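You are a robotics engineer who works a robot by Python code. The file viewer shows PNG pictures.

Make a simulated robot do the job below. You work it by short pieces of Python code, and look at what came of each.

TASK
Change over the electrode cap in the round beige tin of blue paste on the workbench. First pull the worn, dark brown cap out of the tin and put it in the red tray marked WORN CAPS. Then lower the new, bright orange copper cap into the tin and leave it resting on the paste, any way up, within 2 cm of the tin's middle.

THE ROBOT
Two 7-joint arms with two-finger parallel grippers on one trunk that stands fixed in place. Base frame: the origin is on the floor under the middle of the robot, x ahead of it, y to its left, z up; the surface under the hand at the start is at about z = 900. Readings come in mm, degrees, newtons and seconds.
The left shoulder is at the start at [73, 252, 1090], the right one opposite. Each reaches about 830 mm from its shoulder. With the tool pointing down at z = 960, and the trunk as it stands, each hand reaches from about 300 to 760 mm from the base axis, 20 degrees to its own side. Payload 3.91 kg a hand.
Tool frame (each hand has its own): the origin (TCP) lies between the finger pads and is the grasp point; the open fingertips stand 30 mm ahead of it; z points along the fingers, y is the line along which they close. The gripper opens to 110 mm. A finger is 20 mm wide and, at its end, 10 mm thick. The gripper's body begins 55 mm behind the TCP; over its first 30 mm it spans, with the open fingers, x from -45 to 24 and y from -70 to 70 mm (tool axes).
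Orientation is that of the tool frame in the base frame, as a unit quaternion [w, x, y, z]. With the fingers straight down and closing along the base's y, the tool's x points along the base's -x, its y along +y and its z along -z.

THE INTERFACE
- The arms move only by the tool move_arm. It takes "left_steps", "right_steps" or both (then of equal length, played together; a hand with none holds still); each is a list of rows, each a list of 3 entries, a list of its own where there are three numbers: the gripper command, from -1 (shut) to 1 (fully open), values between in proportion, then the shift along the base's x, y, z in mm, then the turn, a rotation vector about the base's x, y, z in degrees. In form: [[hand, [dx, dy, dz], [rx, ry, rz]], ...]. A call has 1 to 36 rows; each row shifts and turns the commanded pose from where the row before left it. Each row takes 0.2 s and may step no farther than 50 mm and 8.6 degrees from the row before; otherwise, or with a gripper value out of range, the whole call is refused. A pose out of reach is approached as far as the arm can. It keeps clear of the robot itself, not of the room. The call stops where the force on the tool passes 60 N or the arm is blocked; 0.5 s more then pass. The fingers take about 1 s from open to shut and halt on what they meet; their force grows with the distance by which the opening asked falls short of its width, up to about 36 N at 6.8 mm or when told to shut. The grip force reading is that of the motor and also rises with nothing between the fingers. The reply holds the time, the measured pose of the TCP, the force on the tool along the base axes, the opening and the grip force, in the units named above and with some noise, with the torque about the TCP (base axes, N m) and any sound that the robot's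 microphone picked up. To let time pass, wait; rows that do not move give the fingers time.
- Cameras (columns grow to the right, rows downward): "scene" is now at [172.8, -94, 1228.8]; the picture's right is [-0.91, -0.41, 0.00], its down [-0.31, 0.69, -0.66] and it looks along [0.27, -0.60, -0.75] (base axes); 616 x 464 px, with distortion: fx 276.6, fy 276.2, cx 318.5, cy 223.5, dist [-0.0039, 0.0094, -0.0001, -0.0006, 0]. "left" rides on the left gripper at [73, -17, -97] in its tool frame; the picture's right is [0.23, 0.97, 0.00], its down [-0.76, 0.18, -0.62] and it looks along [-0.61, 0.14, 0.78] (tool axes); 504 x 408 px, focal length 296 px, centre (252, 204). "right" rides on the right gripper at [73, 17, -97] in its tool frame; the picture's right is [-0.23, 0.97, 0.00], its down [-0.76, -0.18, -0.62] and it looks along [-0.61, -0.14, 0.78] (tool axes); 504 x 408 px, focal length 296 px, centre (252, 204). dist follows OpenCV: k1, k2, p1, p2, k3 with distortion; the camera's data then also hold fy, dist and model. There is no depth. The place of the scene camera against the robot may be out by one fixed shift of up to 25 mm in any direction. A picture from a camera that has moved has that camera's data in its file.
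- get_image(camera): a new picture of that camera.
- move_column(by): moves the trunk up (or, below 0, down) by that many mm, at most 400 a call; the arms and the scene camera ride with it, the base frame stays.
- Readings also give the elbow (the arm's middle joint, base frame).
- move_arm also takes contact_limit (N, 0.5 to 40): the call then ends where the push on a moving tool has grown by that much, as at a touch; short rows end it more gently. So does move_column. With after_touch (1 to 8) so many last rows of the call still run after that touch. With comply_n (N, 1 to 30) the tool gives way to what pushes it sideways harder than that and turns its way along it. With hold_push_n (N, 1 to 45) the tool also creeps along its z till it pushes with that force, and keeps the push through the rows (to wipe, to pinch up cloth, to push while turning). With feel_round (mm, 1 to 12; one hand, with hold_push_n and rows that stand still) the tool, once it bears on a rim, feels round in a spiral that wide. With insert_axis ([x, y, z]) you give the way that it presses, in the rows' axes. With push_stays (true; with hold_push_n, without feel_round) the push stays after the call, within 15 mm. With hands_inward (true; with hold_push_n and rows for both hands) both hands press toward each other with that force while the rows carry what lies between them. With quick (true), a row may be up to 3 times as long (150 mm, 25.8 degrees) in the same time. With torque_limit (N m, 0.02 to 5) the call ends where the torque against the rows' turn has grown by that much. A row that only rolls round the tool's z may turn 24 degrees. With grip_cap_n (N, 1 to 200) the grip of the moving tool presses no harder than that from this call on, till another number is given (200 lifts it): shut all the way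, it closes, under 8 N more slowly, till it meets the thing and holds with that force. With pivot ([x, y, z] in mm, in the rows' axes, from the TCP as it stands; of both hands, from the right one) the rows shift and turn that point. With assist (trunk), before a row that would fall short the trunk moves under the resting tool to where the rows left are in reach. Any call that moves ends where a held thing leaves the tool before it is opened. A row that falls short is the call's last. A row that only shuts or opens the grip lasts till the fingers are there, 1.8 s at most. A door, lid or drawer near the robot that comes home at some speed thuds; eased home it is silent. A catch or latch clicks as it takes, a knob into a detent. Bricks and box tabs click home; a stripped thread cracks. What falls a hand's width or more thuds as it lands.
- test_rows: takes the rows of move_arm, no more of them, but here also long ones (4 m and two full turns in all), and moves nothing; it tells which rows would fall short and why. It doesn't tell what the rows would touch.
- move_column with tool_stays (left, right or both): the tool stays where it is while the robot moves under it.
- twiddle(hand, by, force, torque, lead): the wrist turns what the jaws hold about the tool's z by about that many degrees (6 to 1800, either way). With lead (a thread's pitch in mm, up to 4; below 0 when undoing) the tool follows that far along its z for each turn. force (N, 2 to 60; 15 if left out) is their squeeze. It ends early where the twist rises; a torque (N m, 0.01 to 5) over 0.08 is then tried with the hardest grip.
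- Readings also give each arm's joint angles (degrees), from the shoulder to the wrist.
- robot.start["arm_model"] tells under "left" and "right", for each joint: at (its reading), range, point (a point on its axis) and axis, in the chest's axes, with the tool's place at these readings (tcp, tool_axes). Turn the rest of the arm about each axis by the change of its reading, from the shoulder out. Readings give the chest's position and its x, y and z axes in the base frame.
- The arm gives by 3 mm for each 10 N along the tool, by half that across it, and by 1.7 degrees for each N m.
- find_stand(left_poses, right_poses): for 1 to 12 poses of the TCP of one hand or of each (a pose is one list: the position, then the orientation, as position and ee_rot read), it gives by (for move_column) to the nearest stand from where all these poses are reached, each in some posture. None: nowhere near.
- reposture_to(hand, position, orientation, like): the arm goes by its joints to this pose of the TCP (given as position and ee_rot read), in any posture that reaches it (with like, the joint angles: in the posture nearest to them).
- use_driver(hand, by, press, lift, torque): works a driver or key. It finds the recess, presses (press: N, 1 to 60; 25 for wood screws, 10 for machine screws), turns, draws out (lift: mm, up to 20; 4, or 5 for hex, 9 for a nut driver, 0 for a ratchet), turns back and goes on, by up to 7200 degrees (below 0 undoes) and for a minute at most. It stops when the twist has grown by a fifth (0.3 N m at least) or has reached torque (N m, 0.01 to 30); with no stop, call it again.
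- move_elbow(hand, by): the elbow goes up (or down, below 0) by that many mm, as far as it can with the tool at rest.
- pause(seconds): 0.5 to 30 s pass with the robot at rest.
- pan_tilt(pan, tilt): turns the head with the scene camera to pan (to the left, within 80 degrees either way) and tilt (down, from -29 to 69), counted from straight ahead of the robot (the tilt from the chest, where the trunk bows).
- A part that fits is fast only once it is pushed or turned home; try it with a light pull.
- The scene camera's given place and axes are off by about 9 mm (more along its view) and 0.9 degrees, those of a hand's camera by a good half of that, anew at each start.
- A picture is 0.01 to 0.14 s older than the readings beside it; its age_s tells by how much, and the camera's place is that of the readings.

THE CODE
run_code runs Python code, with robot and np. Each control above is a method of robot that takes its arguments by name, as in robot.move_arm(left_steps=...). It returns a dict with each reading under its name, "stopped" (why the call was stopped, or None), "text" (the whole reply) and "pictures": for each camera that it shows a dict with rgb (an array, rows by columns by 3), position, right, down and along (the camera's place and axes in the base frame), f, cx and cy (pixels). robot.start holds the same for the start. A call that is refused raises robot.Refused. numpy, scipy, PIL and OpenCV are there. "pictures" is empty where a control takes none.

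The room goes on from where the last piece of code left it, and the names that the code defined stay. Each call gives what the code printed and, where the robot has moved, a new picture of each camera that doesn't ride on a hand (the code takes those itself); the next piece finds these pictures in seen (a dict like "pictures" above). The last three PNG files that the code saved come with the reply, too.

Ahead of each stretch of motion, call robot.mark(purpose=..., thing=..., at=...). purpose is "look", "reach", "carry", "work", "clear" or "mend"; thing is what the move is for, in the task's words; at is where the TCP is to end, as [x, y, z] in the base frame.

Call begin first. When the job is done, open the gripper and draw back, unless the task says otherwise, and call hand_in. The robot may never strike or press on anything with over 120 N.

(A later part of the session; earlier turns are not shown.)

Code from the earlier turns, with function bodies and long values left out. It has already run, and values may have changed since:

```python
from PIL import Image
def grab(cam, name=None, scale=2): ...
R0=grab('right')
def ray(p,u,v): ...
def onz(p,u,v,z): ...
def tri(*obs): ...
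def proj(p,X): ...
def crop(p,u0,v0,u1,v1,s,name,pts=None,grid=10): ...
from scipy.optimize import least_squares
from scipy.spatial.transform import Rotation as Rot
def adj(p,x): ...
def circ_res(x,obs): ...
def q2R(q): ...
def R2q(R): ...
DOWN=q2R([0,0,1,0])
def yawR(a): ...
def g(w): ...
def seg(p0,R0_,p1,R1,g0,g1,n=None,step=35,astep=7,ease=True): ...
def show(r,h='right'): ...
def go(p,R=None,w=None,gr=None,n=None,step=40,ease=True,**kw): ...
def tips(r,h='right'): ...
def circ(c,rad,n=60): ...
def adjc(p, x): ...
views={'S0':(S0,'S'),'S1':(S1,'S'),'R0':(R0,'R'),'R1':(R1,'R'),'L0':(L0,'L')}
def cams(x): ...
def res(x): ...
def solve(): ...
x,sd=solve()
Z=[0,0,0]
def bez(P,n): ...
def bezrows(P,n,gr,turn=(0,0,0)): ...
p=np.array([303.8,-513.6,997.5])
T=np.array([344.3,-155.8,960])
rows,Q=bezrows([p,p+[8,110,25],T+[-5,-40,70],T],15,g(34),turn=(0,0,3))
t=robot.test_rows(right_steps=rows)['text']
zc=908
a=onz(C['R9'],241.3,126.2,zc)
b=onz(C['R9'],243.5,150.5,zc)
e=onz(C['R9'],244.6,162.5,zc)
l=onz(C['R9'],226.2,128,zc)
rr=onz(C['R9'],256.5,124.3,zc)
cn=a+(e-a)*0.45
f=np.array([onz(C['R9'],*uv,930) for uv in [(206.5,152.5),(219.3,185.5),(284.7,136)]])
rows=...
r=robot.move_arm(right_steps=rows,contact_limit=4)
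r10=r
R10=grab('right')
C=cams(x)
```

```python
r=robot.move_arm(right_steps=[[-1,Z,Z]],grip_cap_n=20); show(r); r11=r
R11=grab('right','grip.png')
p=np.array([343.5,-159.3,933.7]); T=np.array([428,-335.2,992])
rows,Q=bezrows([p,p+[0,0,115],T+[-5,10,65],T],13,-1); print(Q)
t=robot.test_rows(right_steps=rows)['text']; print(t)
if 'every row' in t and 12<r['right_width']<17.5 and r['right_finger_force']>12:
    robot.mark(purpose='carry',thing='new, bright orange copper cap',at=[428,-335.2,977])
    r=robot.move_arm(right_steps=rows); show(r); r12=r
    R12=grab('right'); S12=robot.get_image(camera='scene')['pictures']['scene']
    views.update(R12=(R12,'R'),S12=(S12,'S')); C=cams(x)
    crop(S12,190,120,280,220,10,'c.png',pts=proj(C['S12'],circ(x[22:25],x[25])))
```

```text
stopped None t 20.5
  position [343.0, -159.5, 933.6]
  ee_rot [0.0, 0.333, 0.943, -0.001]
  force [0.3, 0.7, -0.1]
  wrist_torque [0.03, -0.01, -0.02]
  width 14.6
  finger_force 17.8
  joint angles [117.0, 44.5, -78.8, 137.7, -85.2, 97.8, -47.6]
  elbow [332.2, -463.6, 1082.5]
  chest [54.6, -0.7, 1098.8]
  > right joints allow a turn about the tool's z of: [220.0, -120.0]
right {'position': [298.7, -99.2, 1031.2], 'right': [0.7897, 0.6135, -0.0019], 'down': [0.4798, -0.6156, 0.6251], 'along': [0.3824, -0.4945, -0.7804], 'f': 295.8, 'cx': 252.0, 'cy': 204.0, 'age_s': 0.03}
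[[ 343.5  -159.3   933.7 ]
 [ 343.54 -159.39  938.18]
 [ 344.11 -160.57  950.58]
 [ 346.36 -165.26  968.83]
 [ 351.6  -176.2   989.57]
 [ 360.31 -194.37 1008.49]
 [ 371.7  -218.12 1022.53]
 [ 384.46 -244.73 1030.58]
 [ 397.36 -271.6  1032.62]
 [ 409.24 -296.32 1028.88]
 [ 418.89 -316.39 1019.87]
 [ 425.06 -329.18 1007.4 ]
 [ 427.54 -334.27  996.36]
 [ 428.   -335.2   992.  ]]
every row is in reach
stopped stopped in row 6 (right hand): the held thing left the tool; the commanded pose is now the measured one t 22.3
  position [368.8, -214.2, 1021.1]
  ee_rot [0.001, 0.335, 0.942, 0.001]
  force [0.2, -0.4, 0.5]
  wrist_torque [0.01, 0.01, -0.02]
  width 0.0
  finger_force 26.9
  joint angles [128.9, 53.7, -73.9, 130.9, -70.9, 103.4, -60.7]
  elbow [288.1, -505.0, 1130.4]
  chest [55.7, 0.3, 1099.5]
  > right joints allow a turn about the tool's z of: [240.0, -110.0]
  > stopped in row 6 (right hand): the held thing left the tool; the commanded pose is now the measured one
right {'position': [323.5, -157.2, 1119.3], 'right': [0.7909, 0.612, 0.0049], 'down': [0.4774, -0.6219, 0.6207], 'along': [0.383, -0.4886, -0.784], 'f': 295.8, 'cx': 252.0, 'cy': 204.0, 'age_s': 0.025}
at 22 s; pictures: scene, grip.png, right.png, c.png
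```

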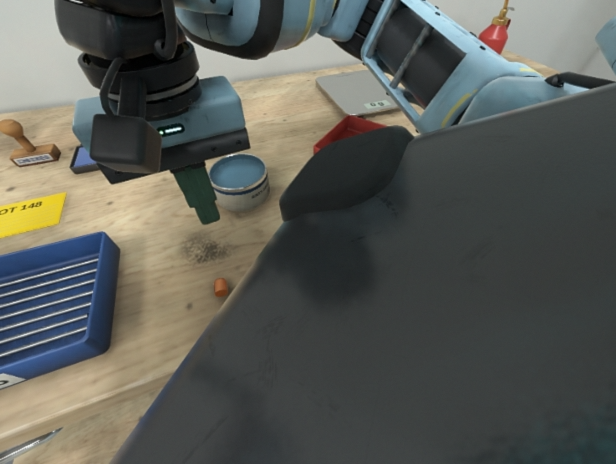

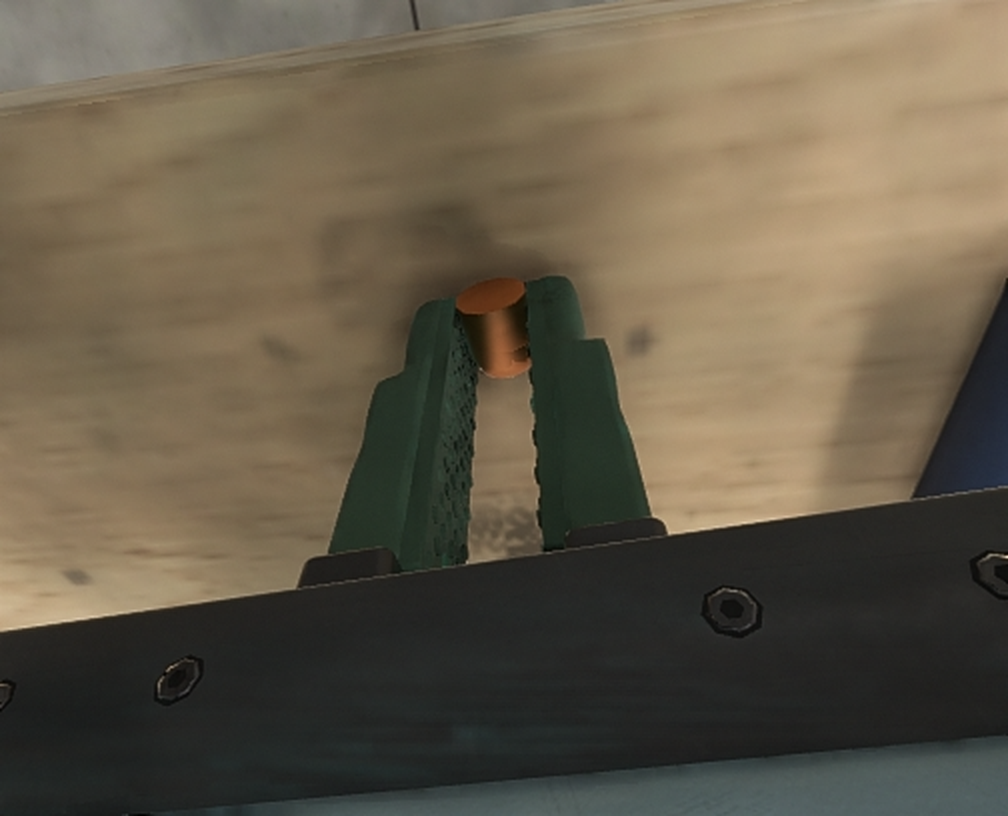

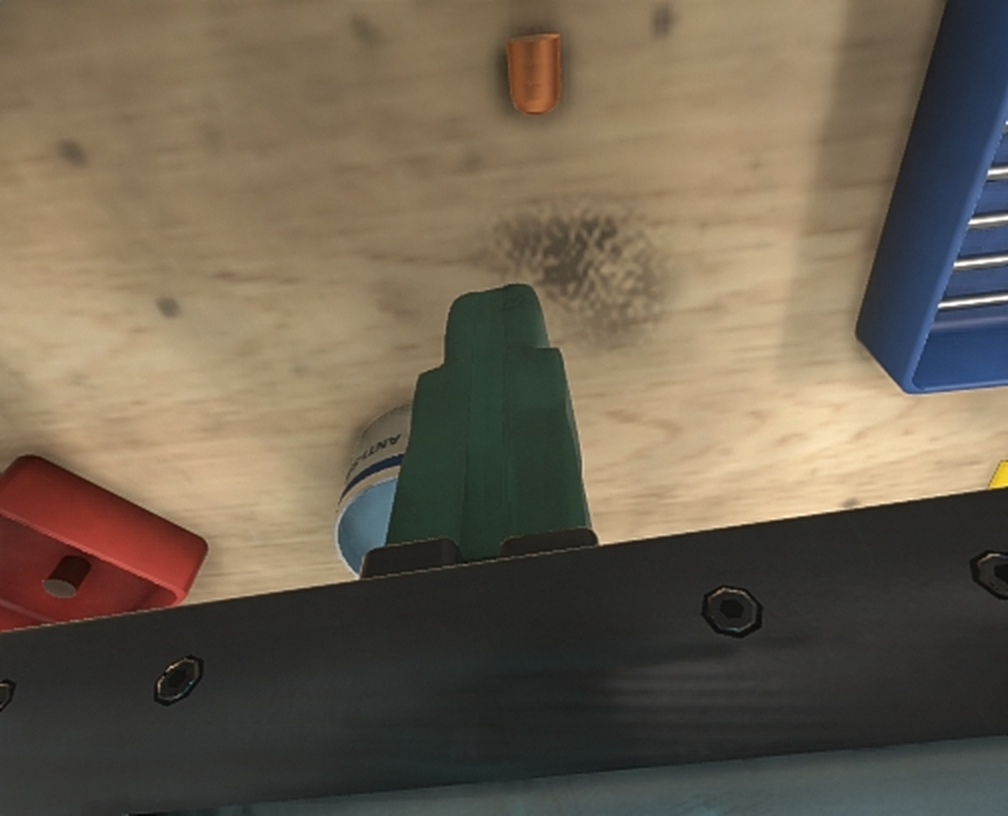

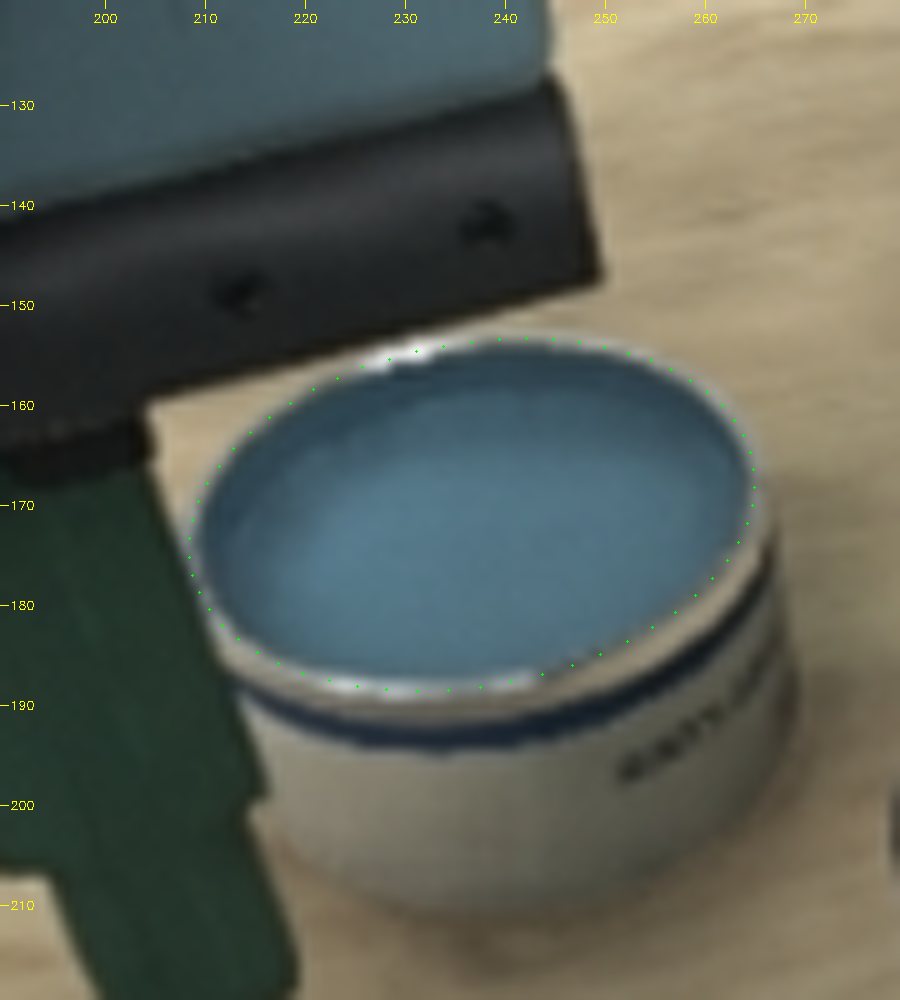

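```python
print(r12['text'])
import time; time.sleep(1.0)
R13=grab('right'); S13=grab('scene'); L13=grab('left')
views.update(R13=(R13,'R'),S13=(S13,'S'),R11=(R11,'R')); C=cams(x)
Image.fromarray(np.hstack([crop(R12,235,0,305,70,8,None),crop(R13,235,0,305,70,8,None)])).save('a.png')
crop(R11,200,120,300,210,10,'b.png')
```

```text
t: 22.3
left_position: [430.9, -28.3, 1148.3]
left_ee_rot: [0.0, -0.001, 1.0, 0.0]
left_force: [-1.2, 1.0, 0.7]
left_wrist_torque: [0.02, 0.01, -0.01]
left_width: 110.1
left_finger_force: 0.0
left_joint angles: [143.1, 5.2, -73.8, 83.2, -68.6, 109.5, -95.0]
left_elbow: [375.5, 254.9, 1222.7]
right_position: [368.8, -214.2, 1021.1]
right_ee_rot: [0.001, 0.335, 0.942, 0.001]
right_force: [0.2, -0.4, 0.5]
right_wrist_torque: [0.01, 0.01, -0.02]
right_width: 0.0
right_finger_force: 26.9
right_joint angles: [128.9, 53.7, -73.9, 130.9, -70.9, 103.4, -60.7]
right_elbow: [288.1, -505.0, 1130.4]
right joints allow a turn about the tool's z of: [240.0, -110.0]
trunk travel left (down, up): [-353.0, 162.0]
chest position: [55.7, 0.3, 1099.5]
chest axes: [[0.861, -0.0001, -0.5086], [0.0, 1.0, -0.0001], [0.5086, 0.0001, 0.861]]
head pan, tilt: [-65.9, 48.8]
stopped in row 6 (right hand): the held thing left the tool; the commanded pose is now the measured one
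right {'position': [323.5, -157.2, 1119.3], 'right': [0.7909, 0.612, 0.0049], 'down': [0.4774, -0.6219, 0.6207], 'along': [0.383, -0.4886, -0.784], 'f': 295.8, 'cx': 252.0, 'cy': 204.0, 'age_s': 0.025}
scene {'position': [173.3, -93.9, 1227.4], 'right': [-0.9125, -0.409, 0.0002], 'down': [-0.3077, 0.6863, -0.659], 'along': [0.2694, -0.6014, -0.7521], 'f': 276.6, 'cx': 318.5, 'cy': 223.5, 'fy': 276.2, 'dist': [-0.0039, 0.0094, -0.0001, -0.0006, 0.0], 'model': 'radial', 'age_s': 0.015}
left {'position': [359.0, -45.9, 1243.3], 'right': [-0.2283, 0.9736, -0.0004], 'down': [0.7613, 0.1788, 0.6232], 'along': [0.6068, 0.142, -0.7821], 'f': 295.8, 'cx': 252.0, 'cy': 204.0, 'age_s': 0.025}
at 22 s; pictures: left.png, a.png, b.png
```

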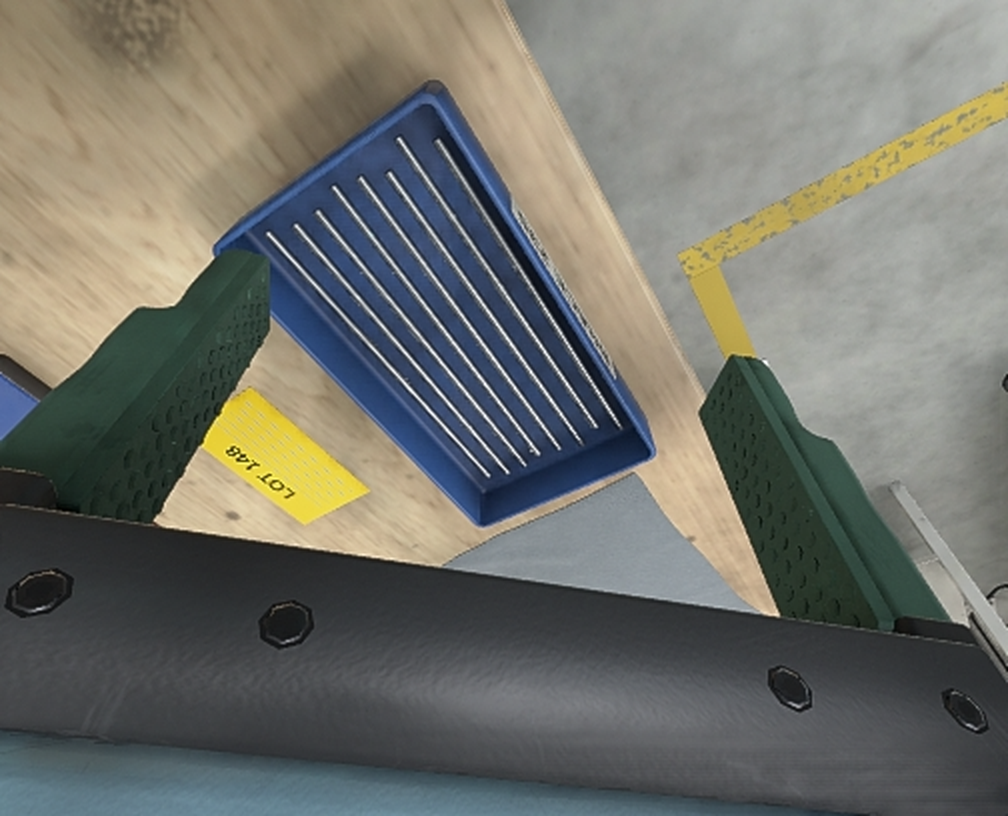

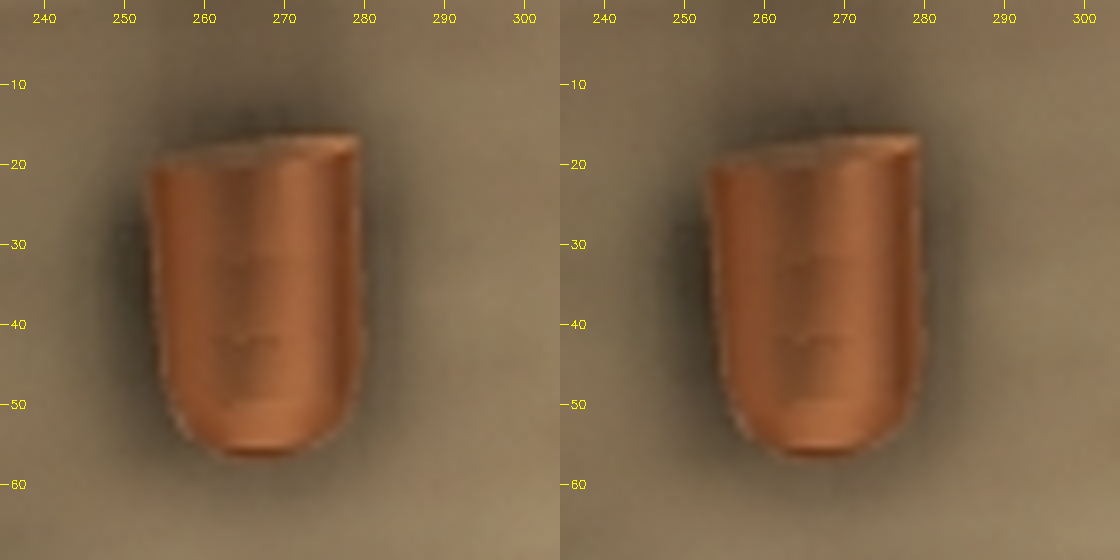

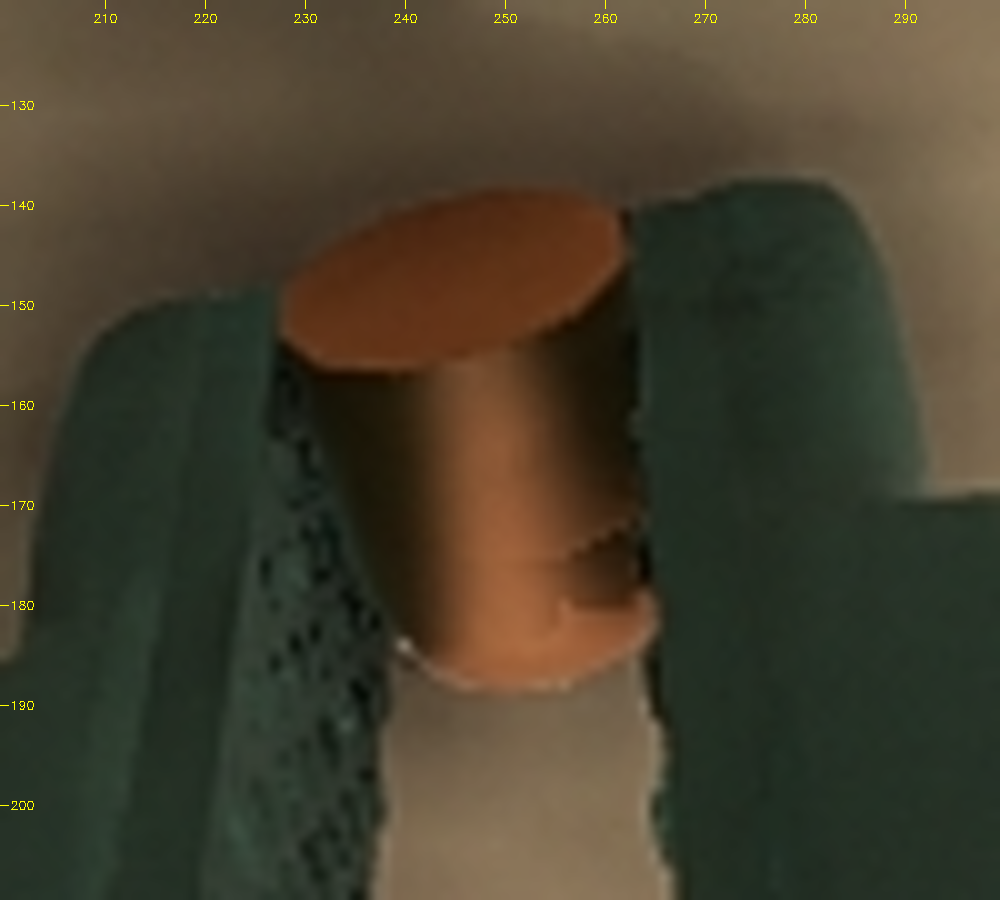

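```python
a=onz(C['R13'],266.2,18.2,908); b=onz(C['R13'],267.2,46,908); e=onz(C['R13'],267.3,56.3,908)
print(a,b,e,'ang',np.degrees(np.arctan2(*(b-a)[1::-1])),'len',np.linalg.norm(e-a))
l=onz(C['R13'],252.8,19.8,908); rr=onz(C['R13'],279.5,16.8,908); print('dia',np.linalg.norm(l-rr),np.degrees(np.arctan2(*(rr-l)[1::-1]))-90)
cn=a+(e-a)*0.45; print('centre',cn, 'scene',onz(C['S13'],221,288,908))
# earlier grip in tool frame
def totool(p,X):
    M=np.stack([p['right'],p['down'],p['along']],1)
    Mt=np.stack([R0['right'],R0['down'],R0['along']],1); Mt=DOWN.inv().as_matrix()@Mt
    return np.array([73,17,-97])+Mt@(M.T@(X-np.array(p['position'])))
for z in (904,906,908,910):
    l=onz(C['R11'],227.4,151.3,z); rr=onz(C['R11'],262.3,143.3,z); print(z,np.linalg.norm(l-rr),totool(R11,(l+rr)/2))
print(tri((C['R11'],245,147.4),(C['R0'],392.7,56.5)))
print('knot',tri((C['R11'],319.5,170.5),(C['R0'],396,83),(C['R13'],330.5,10),(C['S0'],189,306)))
```

```text
[ 347.4  -169.41  908.  ] [ 357.39 -180.41  908.  ] [ 361.23 -184.89  908.  ] ang -47.73175878735055 len 20.75934568886611
dia 15.917328764061336 -46.45524222377365
centre [ 353.62 -176.37  908.  ] scene [ 350.17 -173.62  908.  ]
904 16.58386751911291 [ 9.04  0.17 30.33]
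906 16.312635106269212 [10.06  0.44 28.33]
908 16.041402693425535 [11.08  0.71 26.33]
910 15.770170280581857 [12.09  0.98 24.33]
(array([ 336.64, -151.11,  907.96]), [np.float64(0.10653128648728677), np.float64(0.10653128648707169)])
knot (array([ 376.49, -141.41,  899.76]), [np.float64(0.35543876932025387), np.float64(0.5973419615142413), np.float64(0.9270961182001932), np.float64(0.9150117959487639)])
at 22 s; pictures: none, as the robot has not moved
```

```python
p=np.array(r12['right_position']); T=np.array([353.3,-176.2,948])
rows,Q=bezrows([p,T+[0,0,45],T],7,g(28),turn=(0,0,-8))
robot.mark(purpose='mend',thing='new, bright orange copper cap',at=[353.3,-176.2,930.7])
r=robot.move_arm(right_steps=rows,grip_cap_n=200); show(r); r14=r
R14=grab('right')
views.update(R14=(R14,'R')); C=cams(x)
crop(R14,170,90,330,220,7,'a.png',pts=proj(C['R14'],np.vstack([tips(r14),a,b,e])))
```

```text
stopped None t 24.0
  position [352.7, -176.9, 947.6]
  ee_rot [-0.002, 0.399, 0.917, 0.001]
  force [0.3, 0.6, -0.6]
  wrist_torque [0.04, -0.01, -0.01]
  width 27.7
  finger_force 0.0
  joint angles [121.1, 48.3, -79.9, 136.2, -82.0, 96.8, -44.7]
  elbow [318.4, -477.7, 1094.2]
  chest [55.5, 0.2, 1099.6]
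  > right joints allow a turn about the tool's z of: [220.0, -120.0]
right {'position': [318.4, -112.1, 1046.1], 'right': [0.8667, 0.4987, 0.0003], 'down': [0.3909, -0.6797, 0.6205], 'along': [0.3098, -0.5377, -0.7841], 'f': 295.8, 'cx': 252.0, 'cy': 204.0, 'age_s': 0.033}
at 24 s; pictures: scene, right.png, a.png
```

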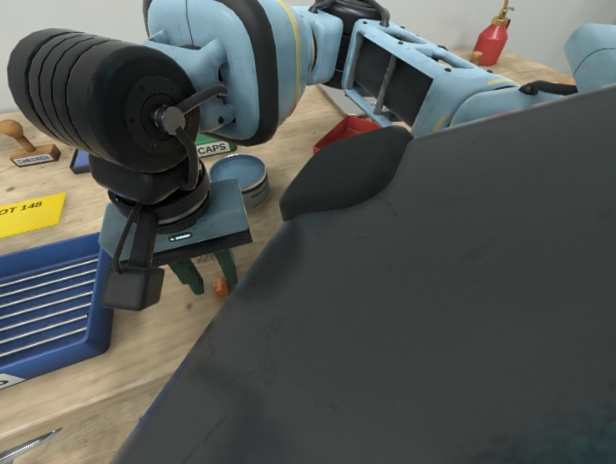

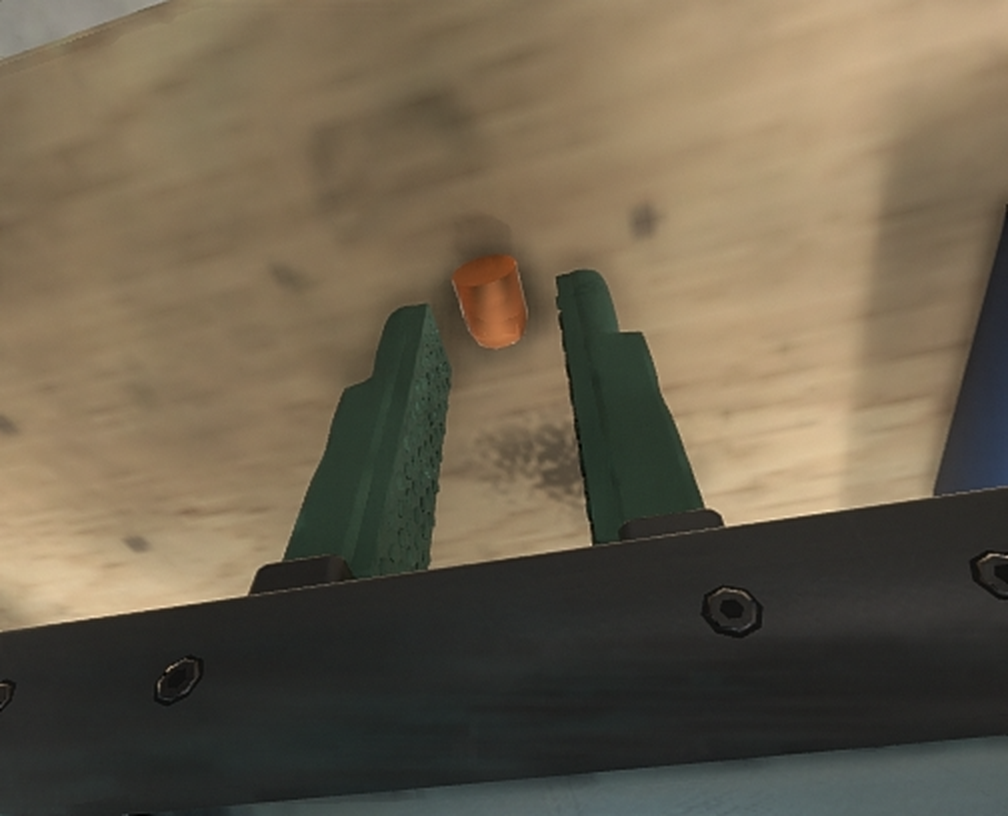

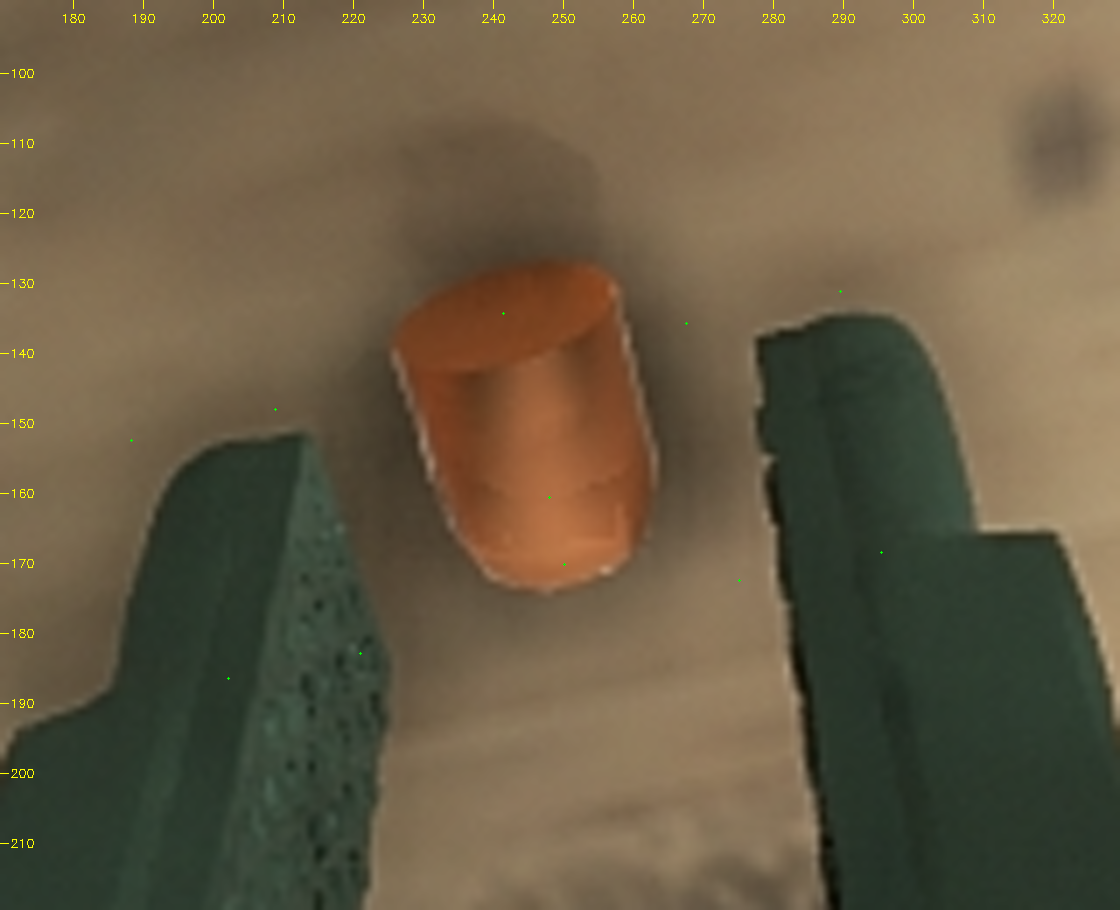

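```python
fe=totool(R14,onz(C['R14'],241.8,134.7,908)); print(fe)
Rn=q2R(r14['right_ee_rot'])
d=Rn.apply([fe[0]-8.5,fe[1]-0.7,0]); d[2]=0; print(d)
dz=fe[2]-22.8; print(dz)
fr=np.array([5,5,3.5,2.2,1.5,1.2]); fr/=fr.sum()
rows=[[g(28),(d*(0.5 if i<2 else 0)+[0,0,-dz*f_]).tolist(),Z] for i,f_ in enumerate(fr)]
r=robot.move_arm(right_steps=rows,contact_limit=3); show(r); r15=r
R15=grab('right')
views.update(R15=(R15,'R')); C=cams(x)
crop(R15,200,120,300,210,10,'a.png')
```

```text
[10.6  -1.02 40.85]
[-2.69  0.37  0.  ]
18.05369115897174
stopped None t 25.4
  position [349.2, -177.4, 930.0]
  ee_rot [-0.001, 0.397, 0.918, 0.001]
  force [1.2, 0.4, 2.8]
  wrist_torque [-0.04, 0.02, 0.03]
  width 27.7
  finger_force 0.1
  joint angles [119.9, 48.8, -82.5, 137.5, -85.0, 94.9, -44.3]
  elbow [312.5, -482.1, 1091.2]
  chest [55.4, 0.2, 1100.0]
  > right joints allow a turn about the tool's z of: [210.0, -120.0]
right {'position': [313.9, -112.9, 1028.1], 'right': [0.8654, 0.501, 0.0003], 'down': [0.3927, -0.6786, 0.6206], 'along': [0.3111, -0.537, -0.7842], 'f': 295.8, 'cx': 252.0, 'cy': 204.0, 'age_s': 0.023}
at 25 s; pictures: scene, right.png, a.png
```

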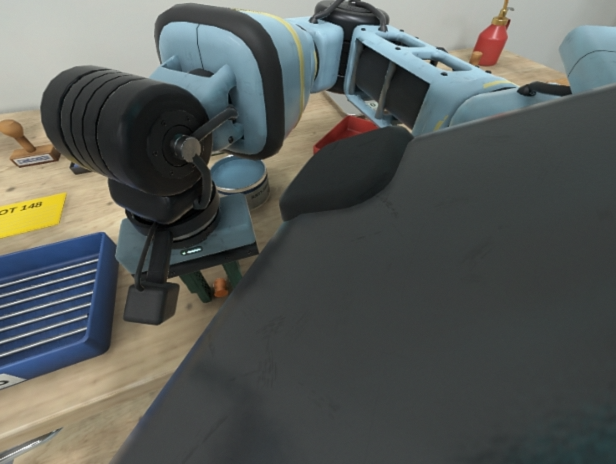

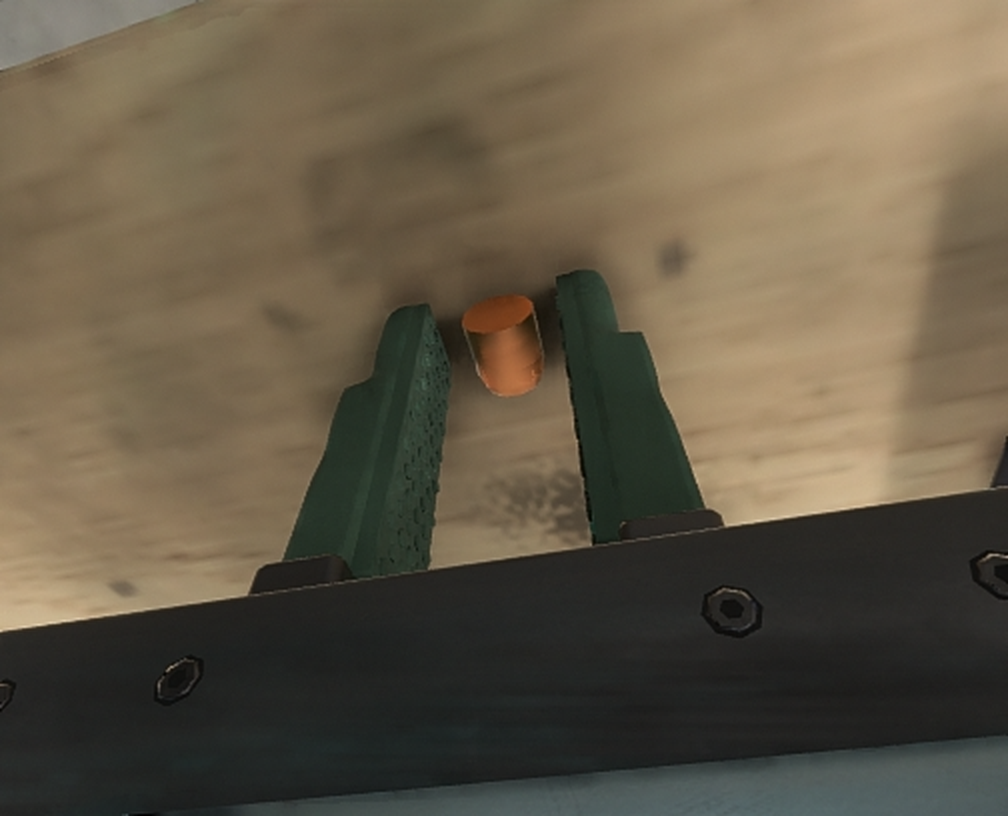

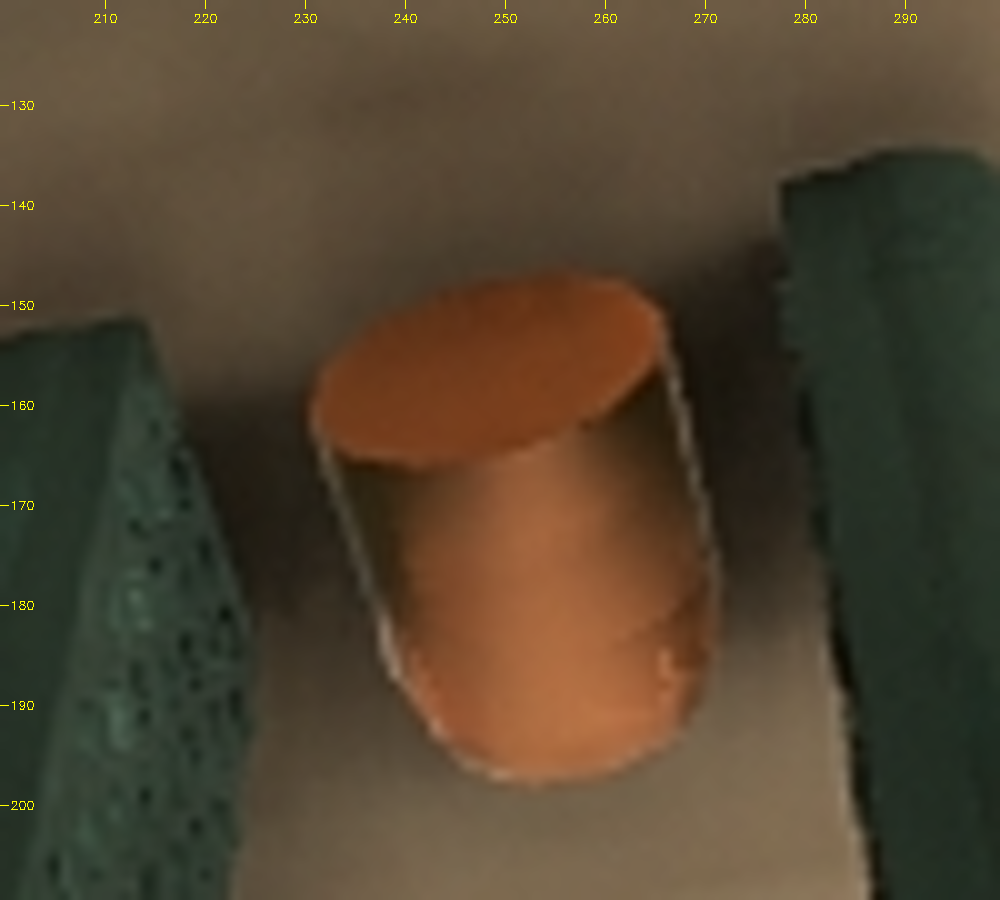

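```python
r=robot.move_arm(right_steps=[[g(24),[0,0,1.2],Z],[-1,Z,Z]]); show(r); r16=r
R16=robot.get_image(camera='right')['pictures']['right']
if 12<r['right_width']<17.5:
    robot.mark(purpose='carry',thing='new, bright orange copper cap',at=[428,-335.2,974])
    r=robot.move_arm(right_steps=[[-1,[0,0,d],Z] for d in (1.5,3,4,4,2.5)]); show(r); r17=r
    R17=grab('right')
    Image.fromarray(np.hstack([crop(R16,205,120,295,210,7,None),crop(R17,205,120,295,210,7,None)])).save('a.png')
```

```text
stopped None t 26.1
  position [349.7, -176.1, 931.6]
  ee_rot [-0.001, 0.401, 0.916, 0.001]
  force [-0.3, -0.6, 0.0]
  wrist_torque [0.03, 0.01, 0.01]
  width 14.2
  finger_force 36.3
  joint angles [120.0, 48.5, -82.4, 137.5, -84.8, 95.0, -43.5]
  elbow [315.2, -482.5, 1090.2]
  chest [55.4, 0.2, 1099.9]
  > right joints allow a turn about the tool's z of: [210.0, -120.0]
stopped None t 27.4
  position [349.3, -177.4, 944.9]
  ee_rot [-0.002, 0.401, 0.916, 0.001]
  force [-0.7, 0.2, 0.0]
  wrist_torque [-0.04, -0.01, 0.01]
  width 14.2
  finger_force 36.0
  joint angles [121.5, 48.5, -80.8, 137.1, -82.1, 96.2, -43.7]
  elbow [314.6, -481.4, 1097.4]
  chest [55.4, 0.2, 1100.0]
  > right joints allow a turn about the tool's z of: [220.0, -130.0]
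right {'position': [314.5, -112.2, 1044.7], 'right': [0.8707, 0.4917, 0.0011], 'down': [0.3849, -0.6831, 0.6207], 'along': [0.306, -0.54, -0.7841], 'f': 295.8, 'cx': 252.0, 'cy': 204.0, 'age_s': 0.033}
at 27 s; pictures: scene, right.png, a.png
```

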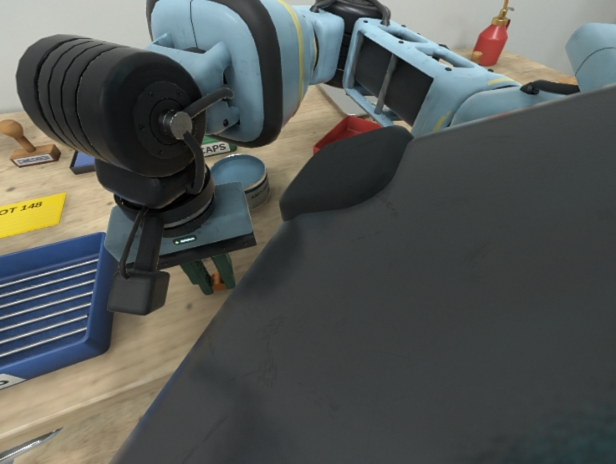

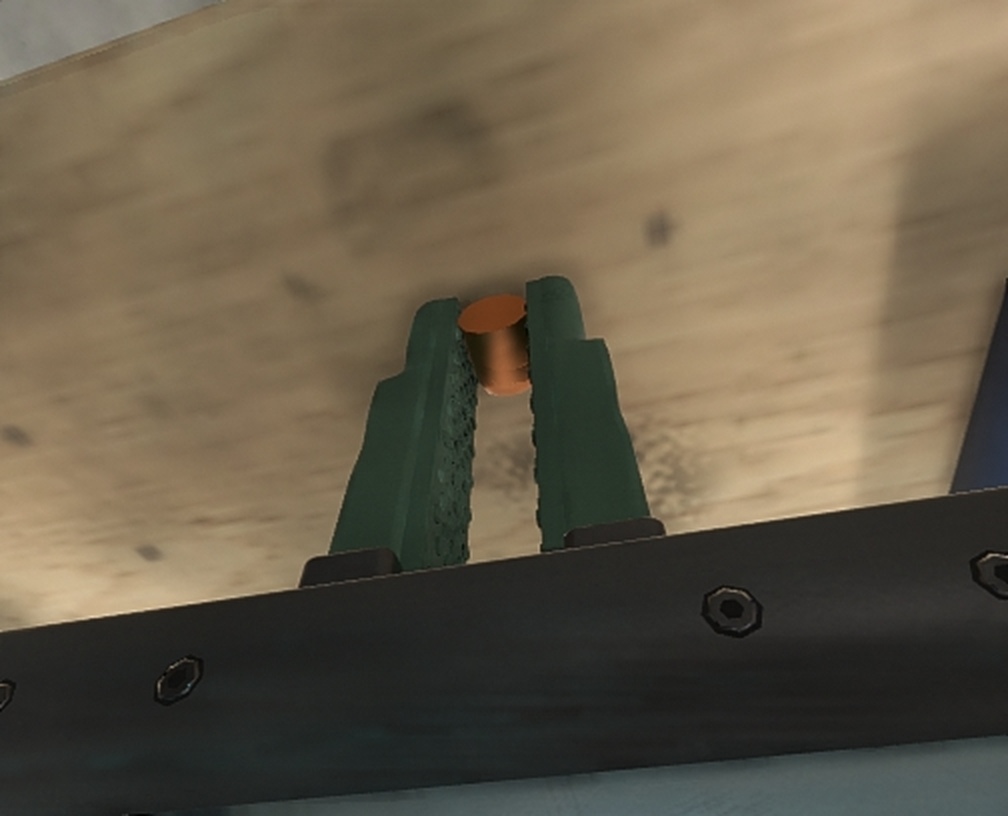

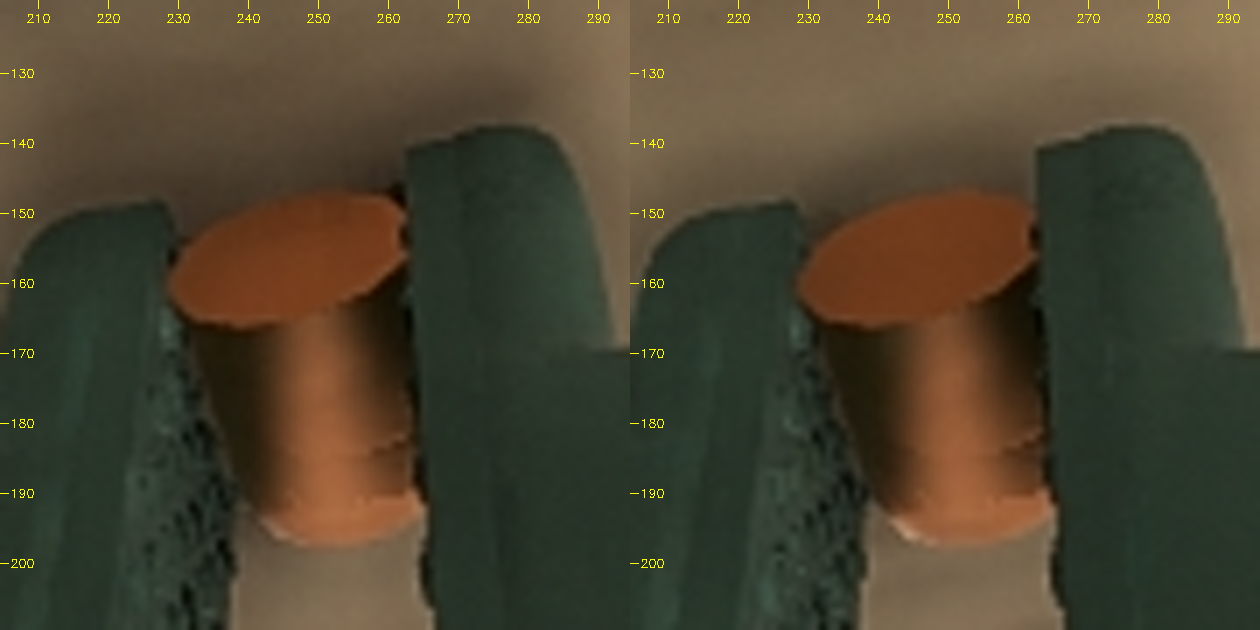

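```python
p=np.array([349.5,-176.8,946]); T=np.array([427.3,-334.5,990])
rows,Q=bezrows([p,p+[8,-16,75],T+[-8,16,50],T],16,-1); print(Q)
t=robot.test_rows(right_steps=rows)['text']; print(t)
if 'every row' in t:
    robot.mark(purpose='carry',thing='new, bright orange copper cap',at=[427.3,-334.5,974])
    r=robot.move_arm(right_steps=rows); show(r); r18=r
    R18=grab('right'); S18=robot.get_image(camera='scene')['pictures']['scene']
    views.update(R18=(R18,'R'),S18=(S18,'S')); C=cams(x)
    pts=np.vstack([circ(x[22:25],x[25]),x[22:25]])
    crop(S18,190,120,280,220,10,'c.png',pts=proj(C['S18'],pts))
    crop(R18,130,50,370,260,5,'a.png',pts=proj(C['R18'],pts))
```

```text
[[ 349.5  -176.8   946.  ]
 [ 349.77 -177.34  948.35]
 [ 350.73 -179.28  954.86]
 [ 352.78 -183.41  964.46]
 [ 356.3  -190.53  975.75]
 [ 361.45 -200.96  987.24]
 [ 368.06 -214.37  997.68]
 [ 375.8  -230.06 1006.32]
 [ 384.24 -247.21 1012.7 ]
 [ 392.98 -264.94 1016.58]
 [ 401.58 -282.41 1017.82]
 [ 409.62 -298.72 1016.32]
 [ 416.6  -312.87 1012.1 ]
 [ 421.97 -323.75 1005.57]
 [ 425.34 -330.56  998.14]
 [ 426.89 -333.69  992.25]
 [ 427.3  -334.5   990.  ]]
every row is in reach
stopped None t 30.9
  position [429.0, -334.2, 988.3]
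  ee_rot [-0.001, 0.401, 0.916, 0.002]
  force [0.9, 0.5, -0.1]
  wrist_torque [0.03, 0.02, 0.02]
  width 14.2
  finger_force 35.9
  joint angles [122.3, 68.4, -75.1, 119.3, -81.0, 104.0, -80.6]
  elbow [221.1, -553.4, 1103.1]
  chest [55.6, 0.2, 1099.6]
  > right joints allow a turn about the tool's z of: [250.0, -90.0]
right {'position': [392.4, -270.8, 1088.0], 'right': [0.8703, 0.4926, -0.0014], 'down': [0.3874, -0.6828, 0.6195], 'along': [0.3042, -0.5397, -0.785], 'f': 295.8, 'cx': 252.0, 'cy': 204.0, 'age_s': 0.049}
at 31 s; pictures: scene, right.png, c.png, a.png
```

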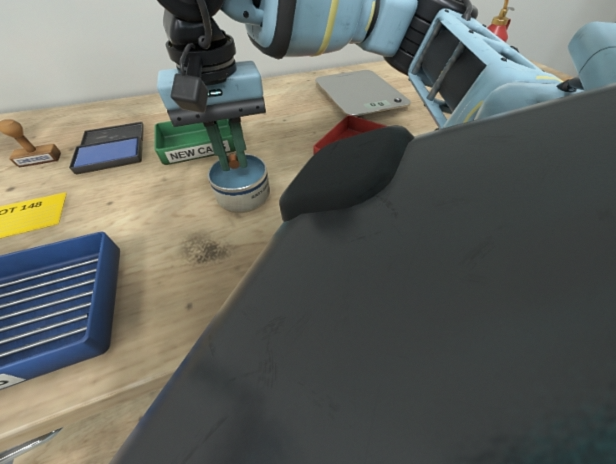

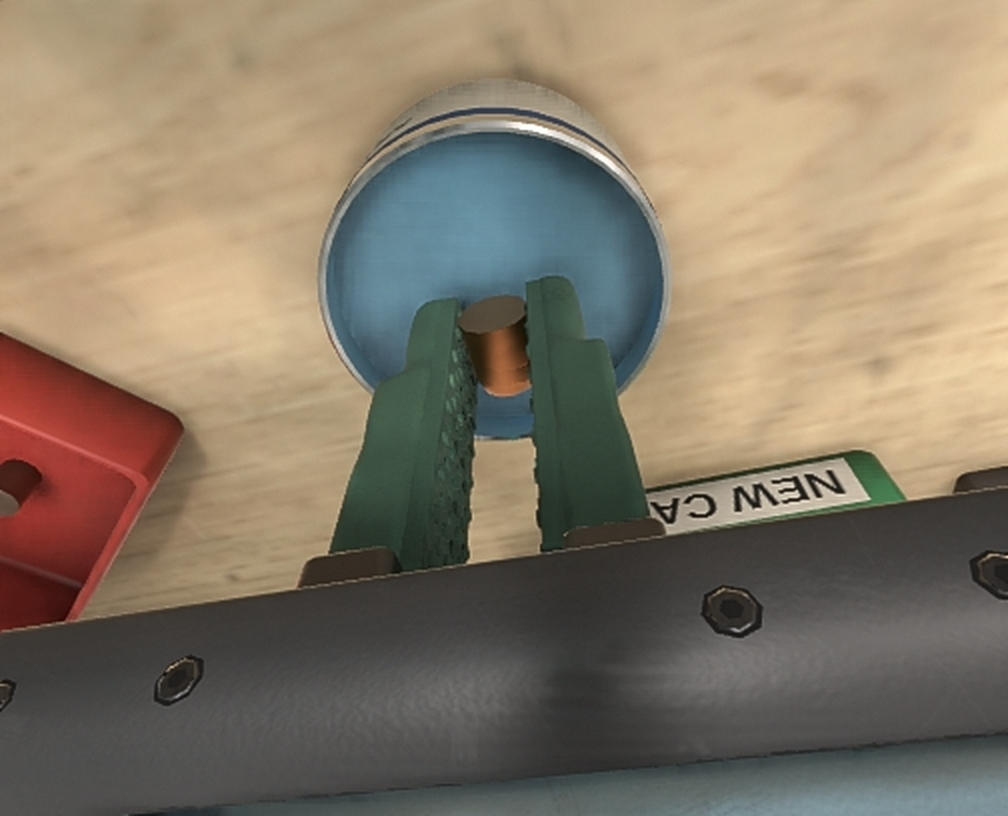

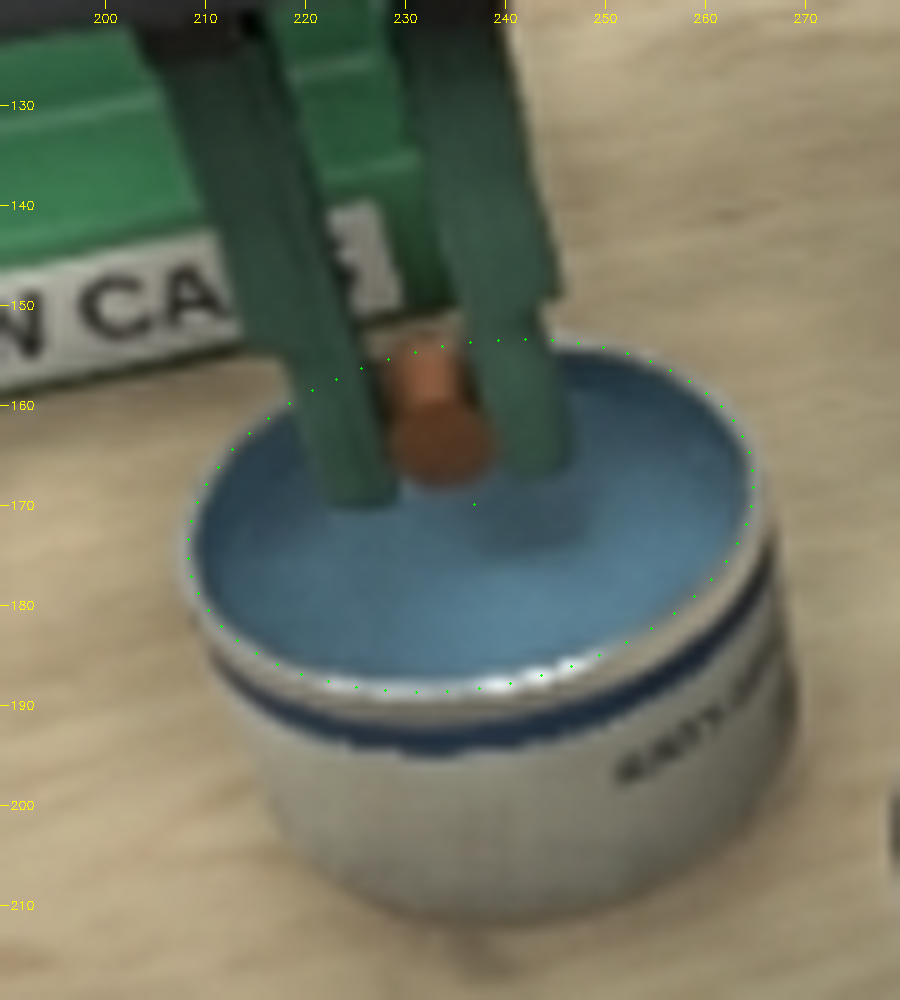

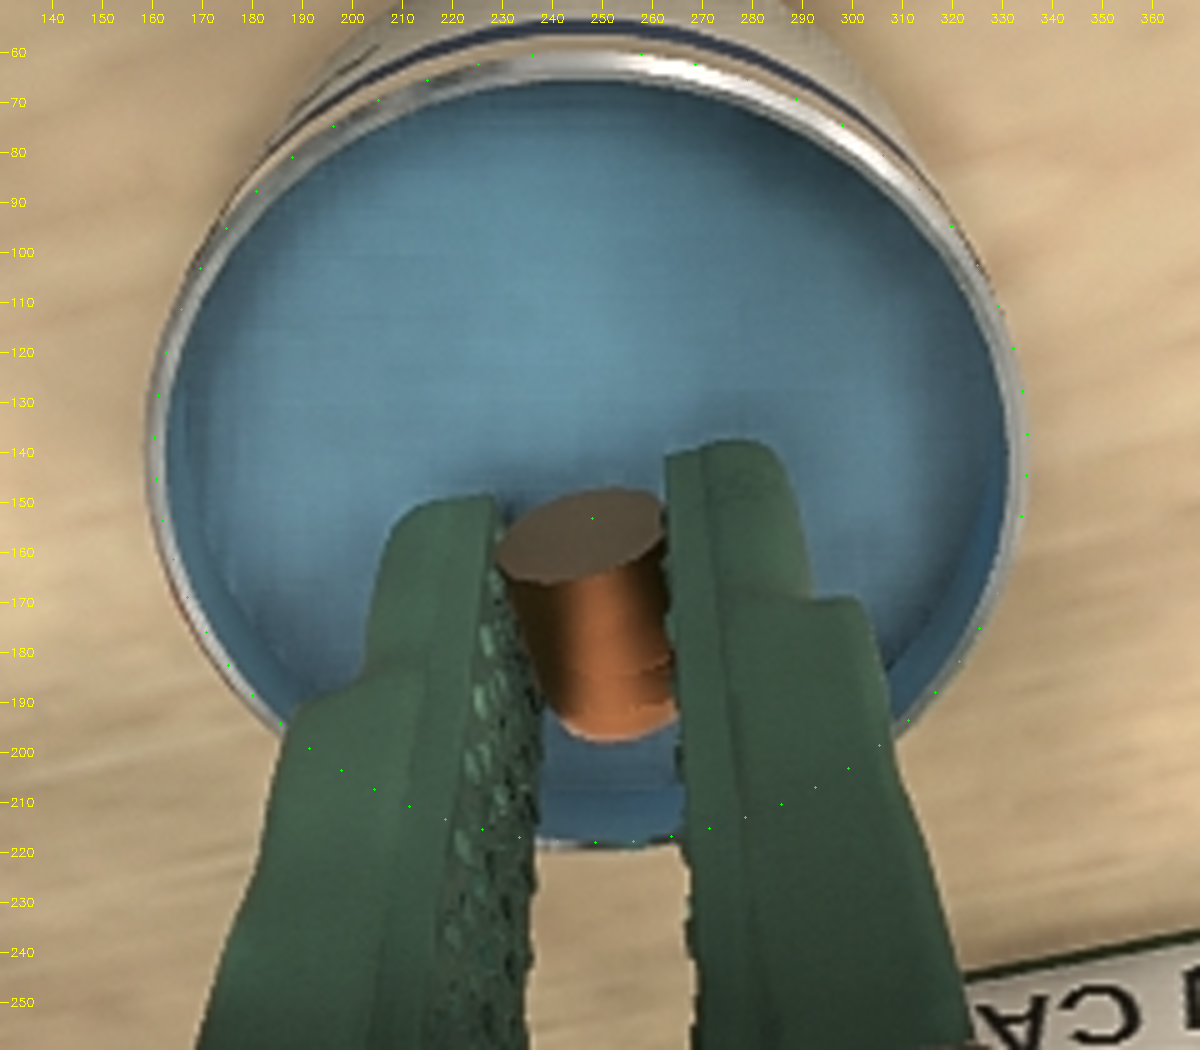

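```python
inner=[(162.5,140),(331,140),(247,65.7),(250,217),(200,76.5),(300,81),(172,172),(322,177),(170,108),(324,109)]
s=least_squares(lambda y:circ_res([y[0],y[1],951,y[2]] and np.array([y[0],y[1],951,y[2]]),[(C['R18'],inner)]),[428,-335,42]); print(s.x,s.fun)
for uv in [(250,207.3),(183,181),(310,181),(170.5,150)]:
    zs=np.arange(930,951,.1); d=[abs(np.linalg.norm(onz(C['R18'],*uv,z)[:2]-s.x[:2])-s.x[2]) for z in zs]; print(uv,zs[np.argmin(d)])
print('grip cam z',R16['position'][2],'cap bottom now',900+R18['position'][2]-R16['position'][2])
zc=908+R18['position'][2]-R16['position'][2]
print('cap centre',onz(C['R18'],250,175,zc))
```

```text
[ 428.22 -335.49   41.65] [ 0.24 -0.3  -0.49  0.18  0.27  0.14 -0.64  0.18  0.34  0.07]
(250, 207.3) 942.1000000000028
(183, 181) 944.9000000000034
(310, 181) 942.8000000000029
(170.5, 150) 940.1000000000023
grip cam z 1030.2 cap bottom now 957.8
cap centre [ 430.76 -337.55  965.8 ]
at 31 s; pictures: none, as the robot has not moved
```

```python
rows=[[-1,[-1.1,0.9,-4],Z],[-1,[-1,0.8,-4],Z]]+[[-1,[0,0,-d],Z] for d in (3,2,1.2,1,0.8,0.7,0.6)]
r=robot.move_arm(right_steps=rows,contact_limit=2); show(r); r19=r
R19=grab('right'); S19=robot.get_image(camera='scene')['pictures']['scene']
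views.update(R19=(R19,'R'),S19=(S19,'S')); C=cams(x)
pts=np.vstack([circ(x[22:25],x[25]),x[22:25]])
crop(S19,190,120,280,220,10,'c.png',pts=proj(C['S19'],pts))
crop(R19,130,50,370,260,5,'a.png',pts=proj(C['R19'],pts))
print('cap bottom now',900+R19['position'][2]-R16['position'][2])
```

```text
stopped None t 33.1
  position [426.5, -332.5, 971.9]
  ee_rot [-0.002, 0.401, 0.916, 0.001]
  force [0.2, -0.2, -0.1]
  wrist_torque [-0.01, -0.02, -0.02]
  width 14.2
  finger_force 36.0
  joint angles [120.2, 68.9, -75.8, 120.5, -82.8, 101.9, -80.3]
  elbow [221.0, -550.9, 1093.1]
  chest [55.5, 0.2, 1099.6]
  > right joints allow a turn about the tool's z of: [250.0, -90.0]
right {'position': [390.6, -268.2, 1071.8], 'right': [0.8702, 0.4926, -0.0002], 'down': [0.3858, -0.6814, 0.622], 'along': [0.3063, -0.5413, -0.7831], 'f': 295.8, 'cx': 252.0, 'cy': 204.0, 'age_s': 0.026}
cap bottom now 941.5999999999999
at 33 s; pictures: scene, right.png, c.png, a.png
```

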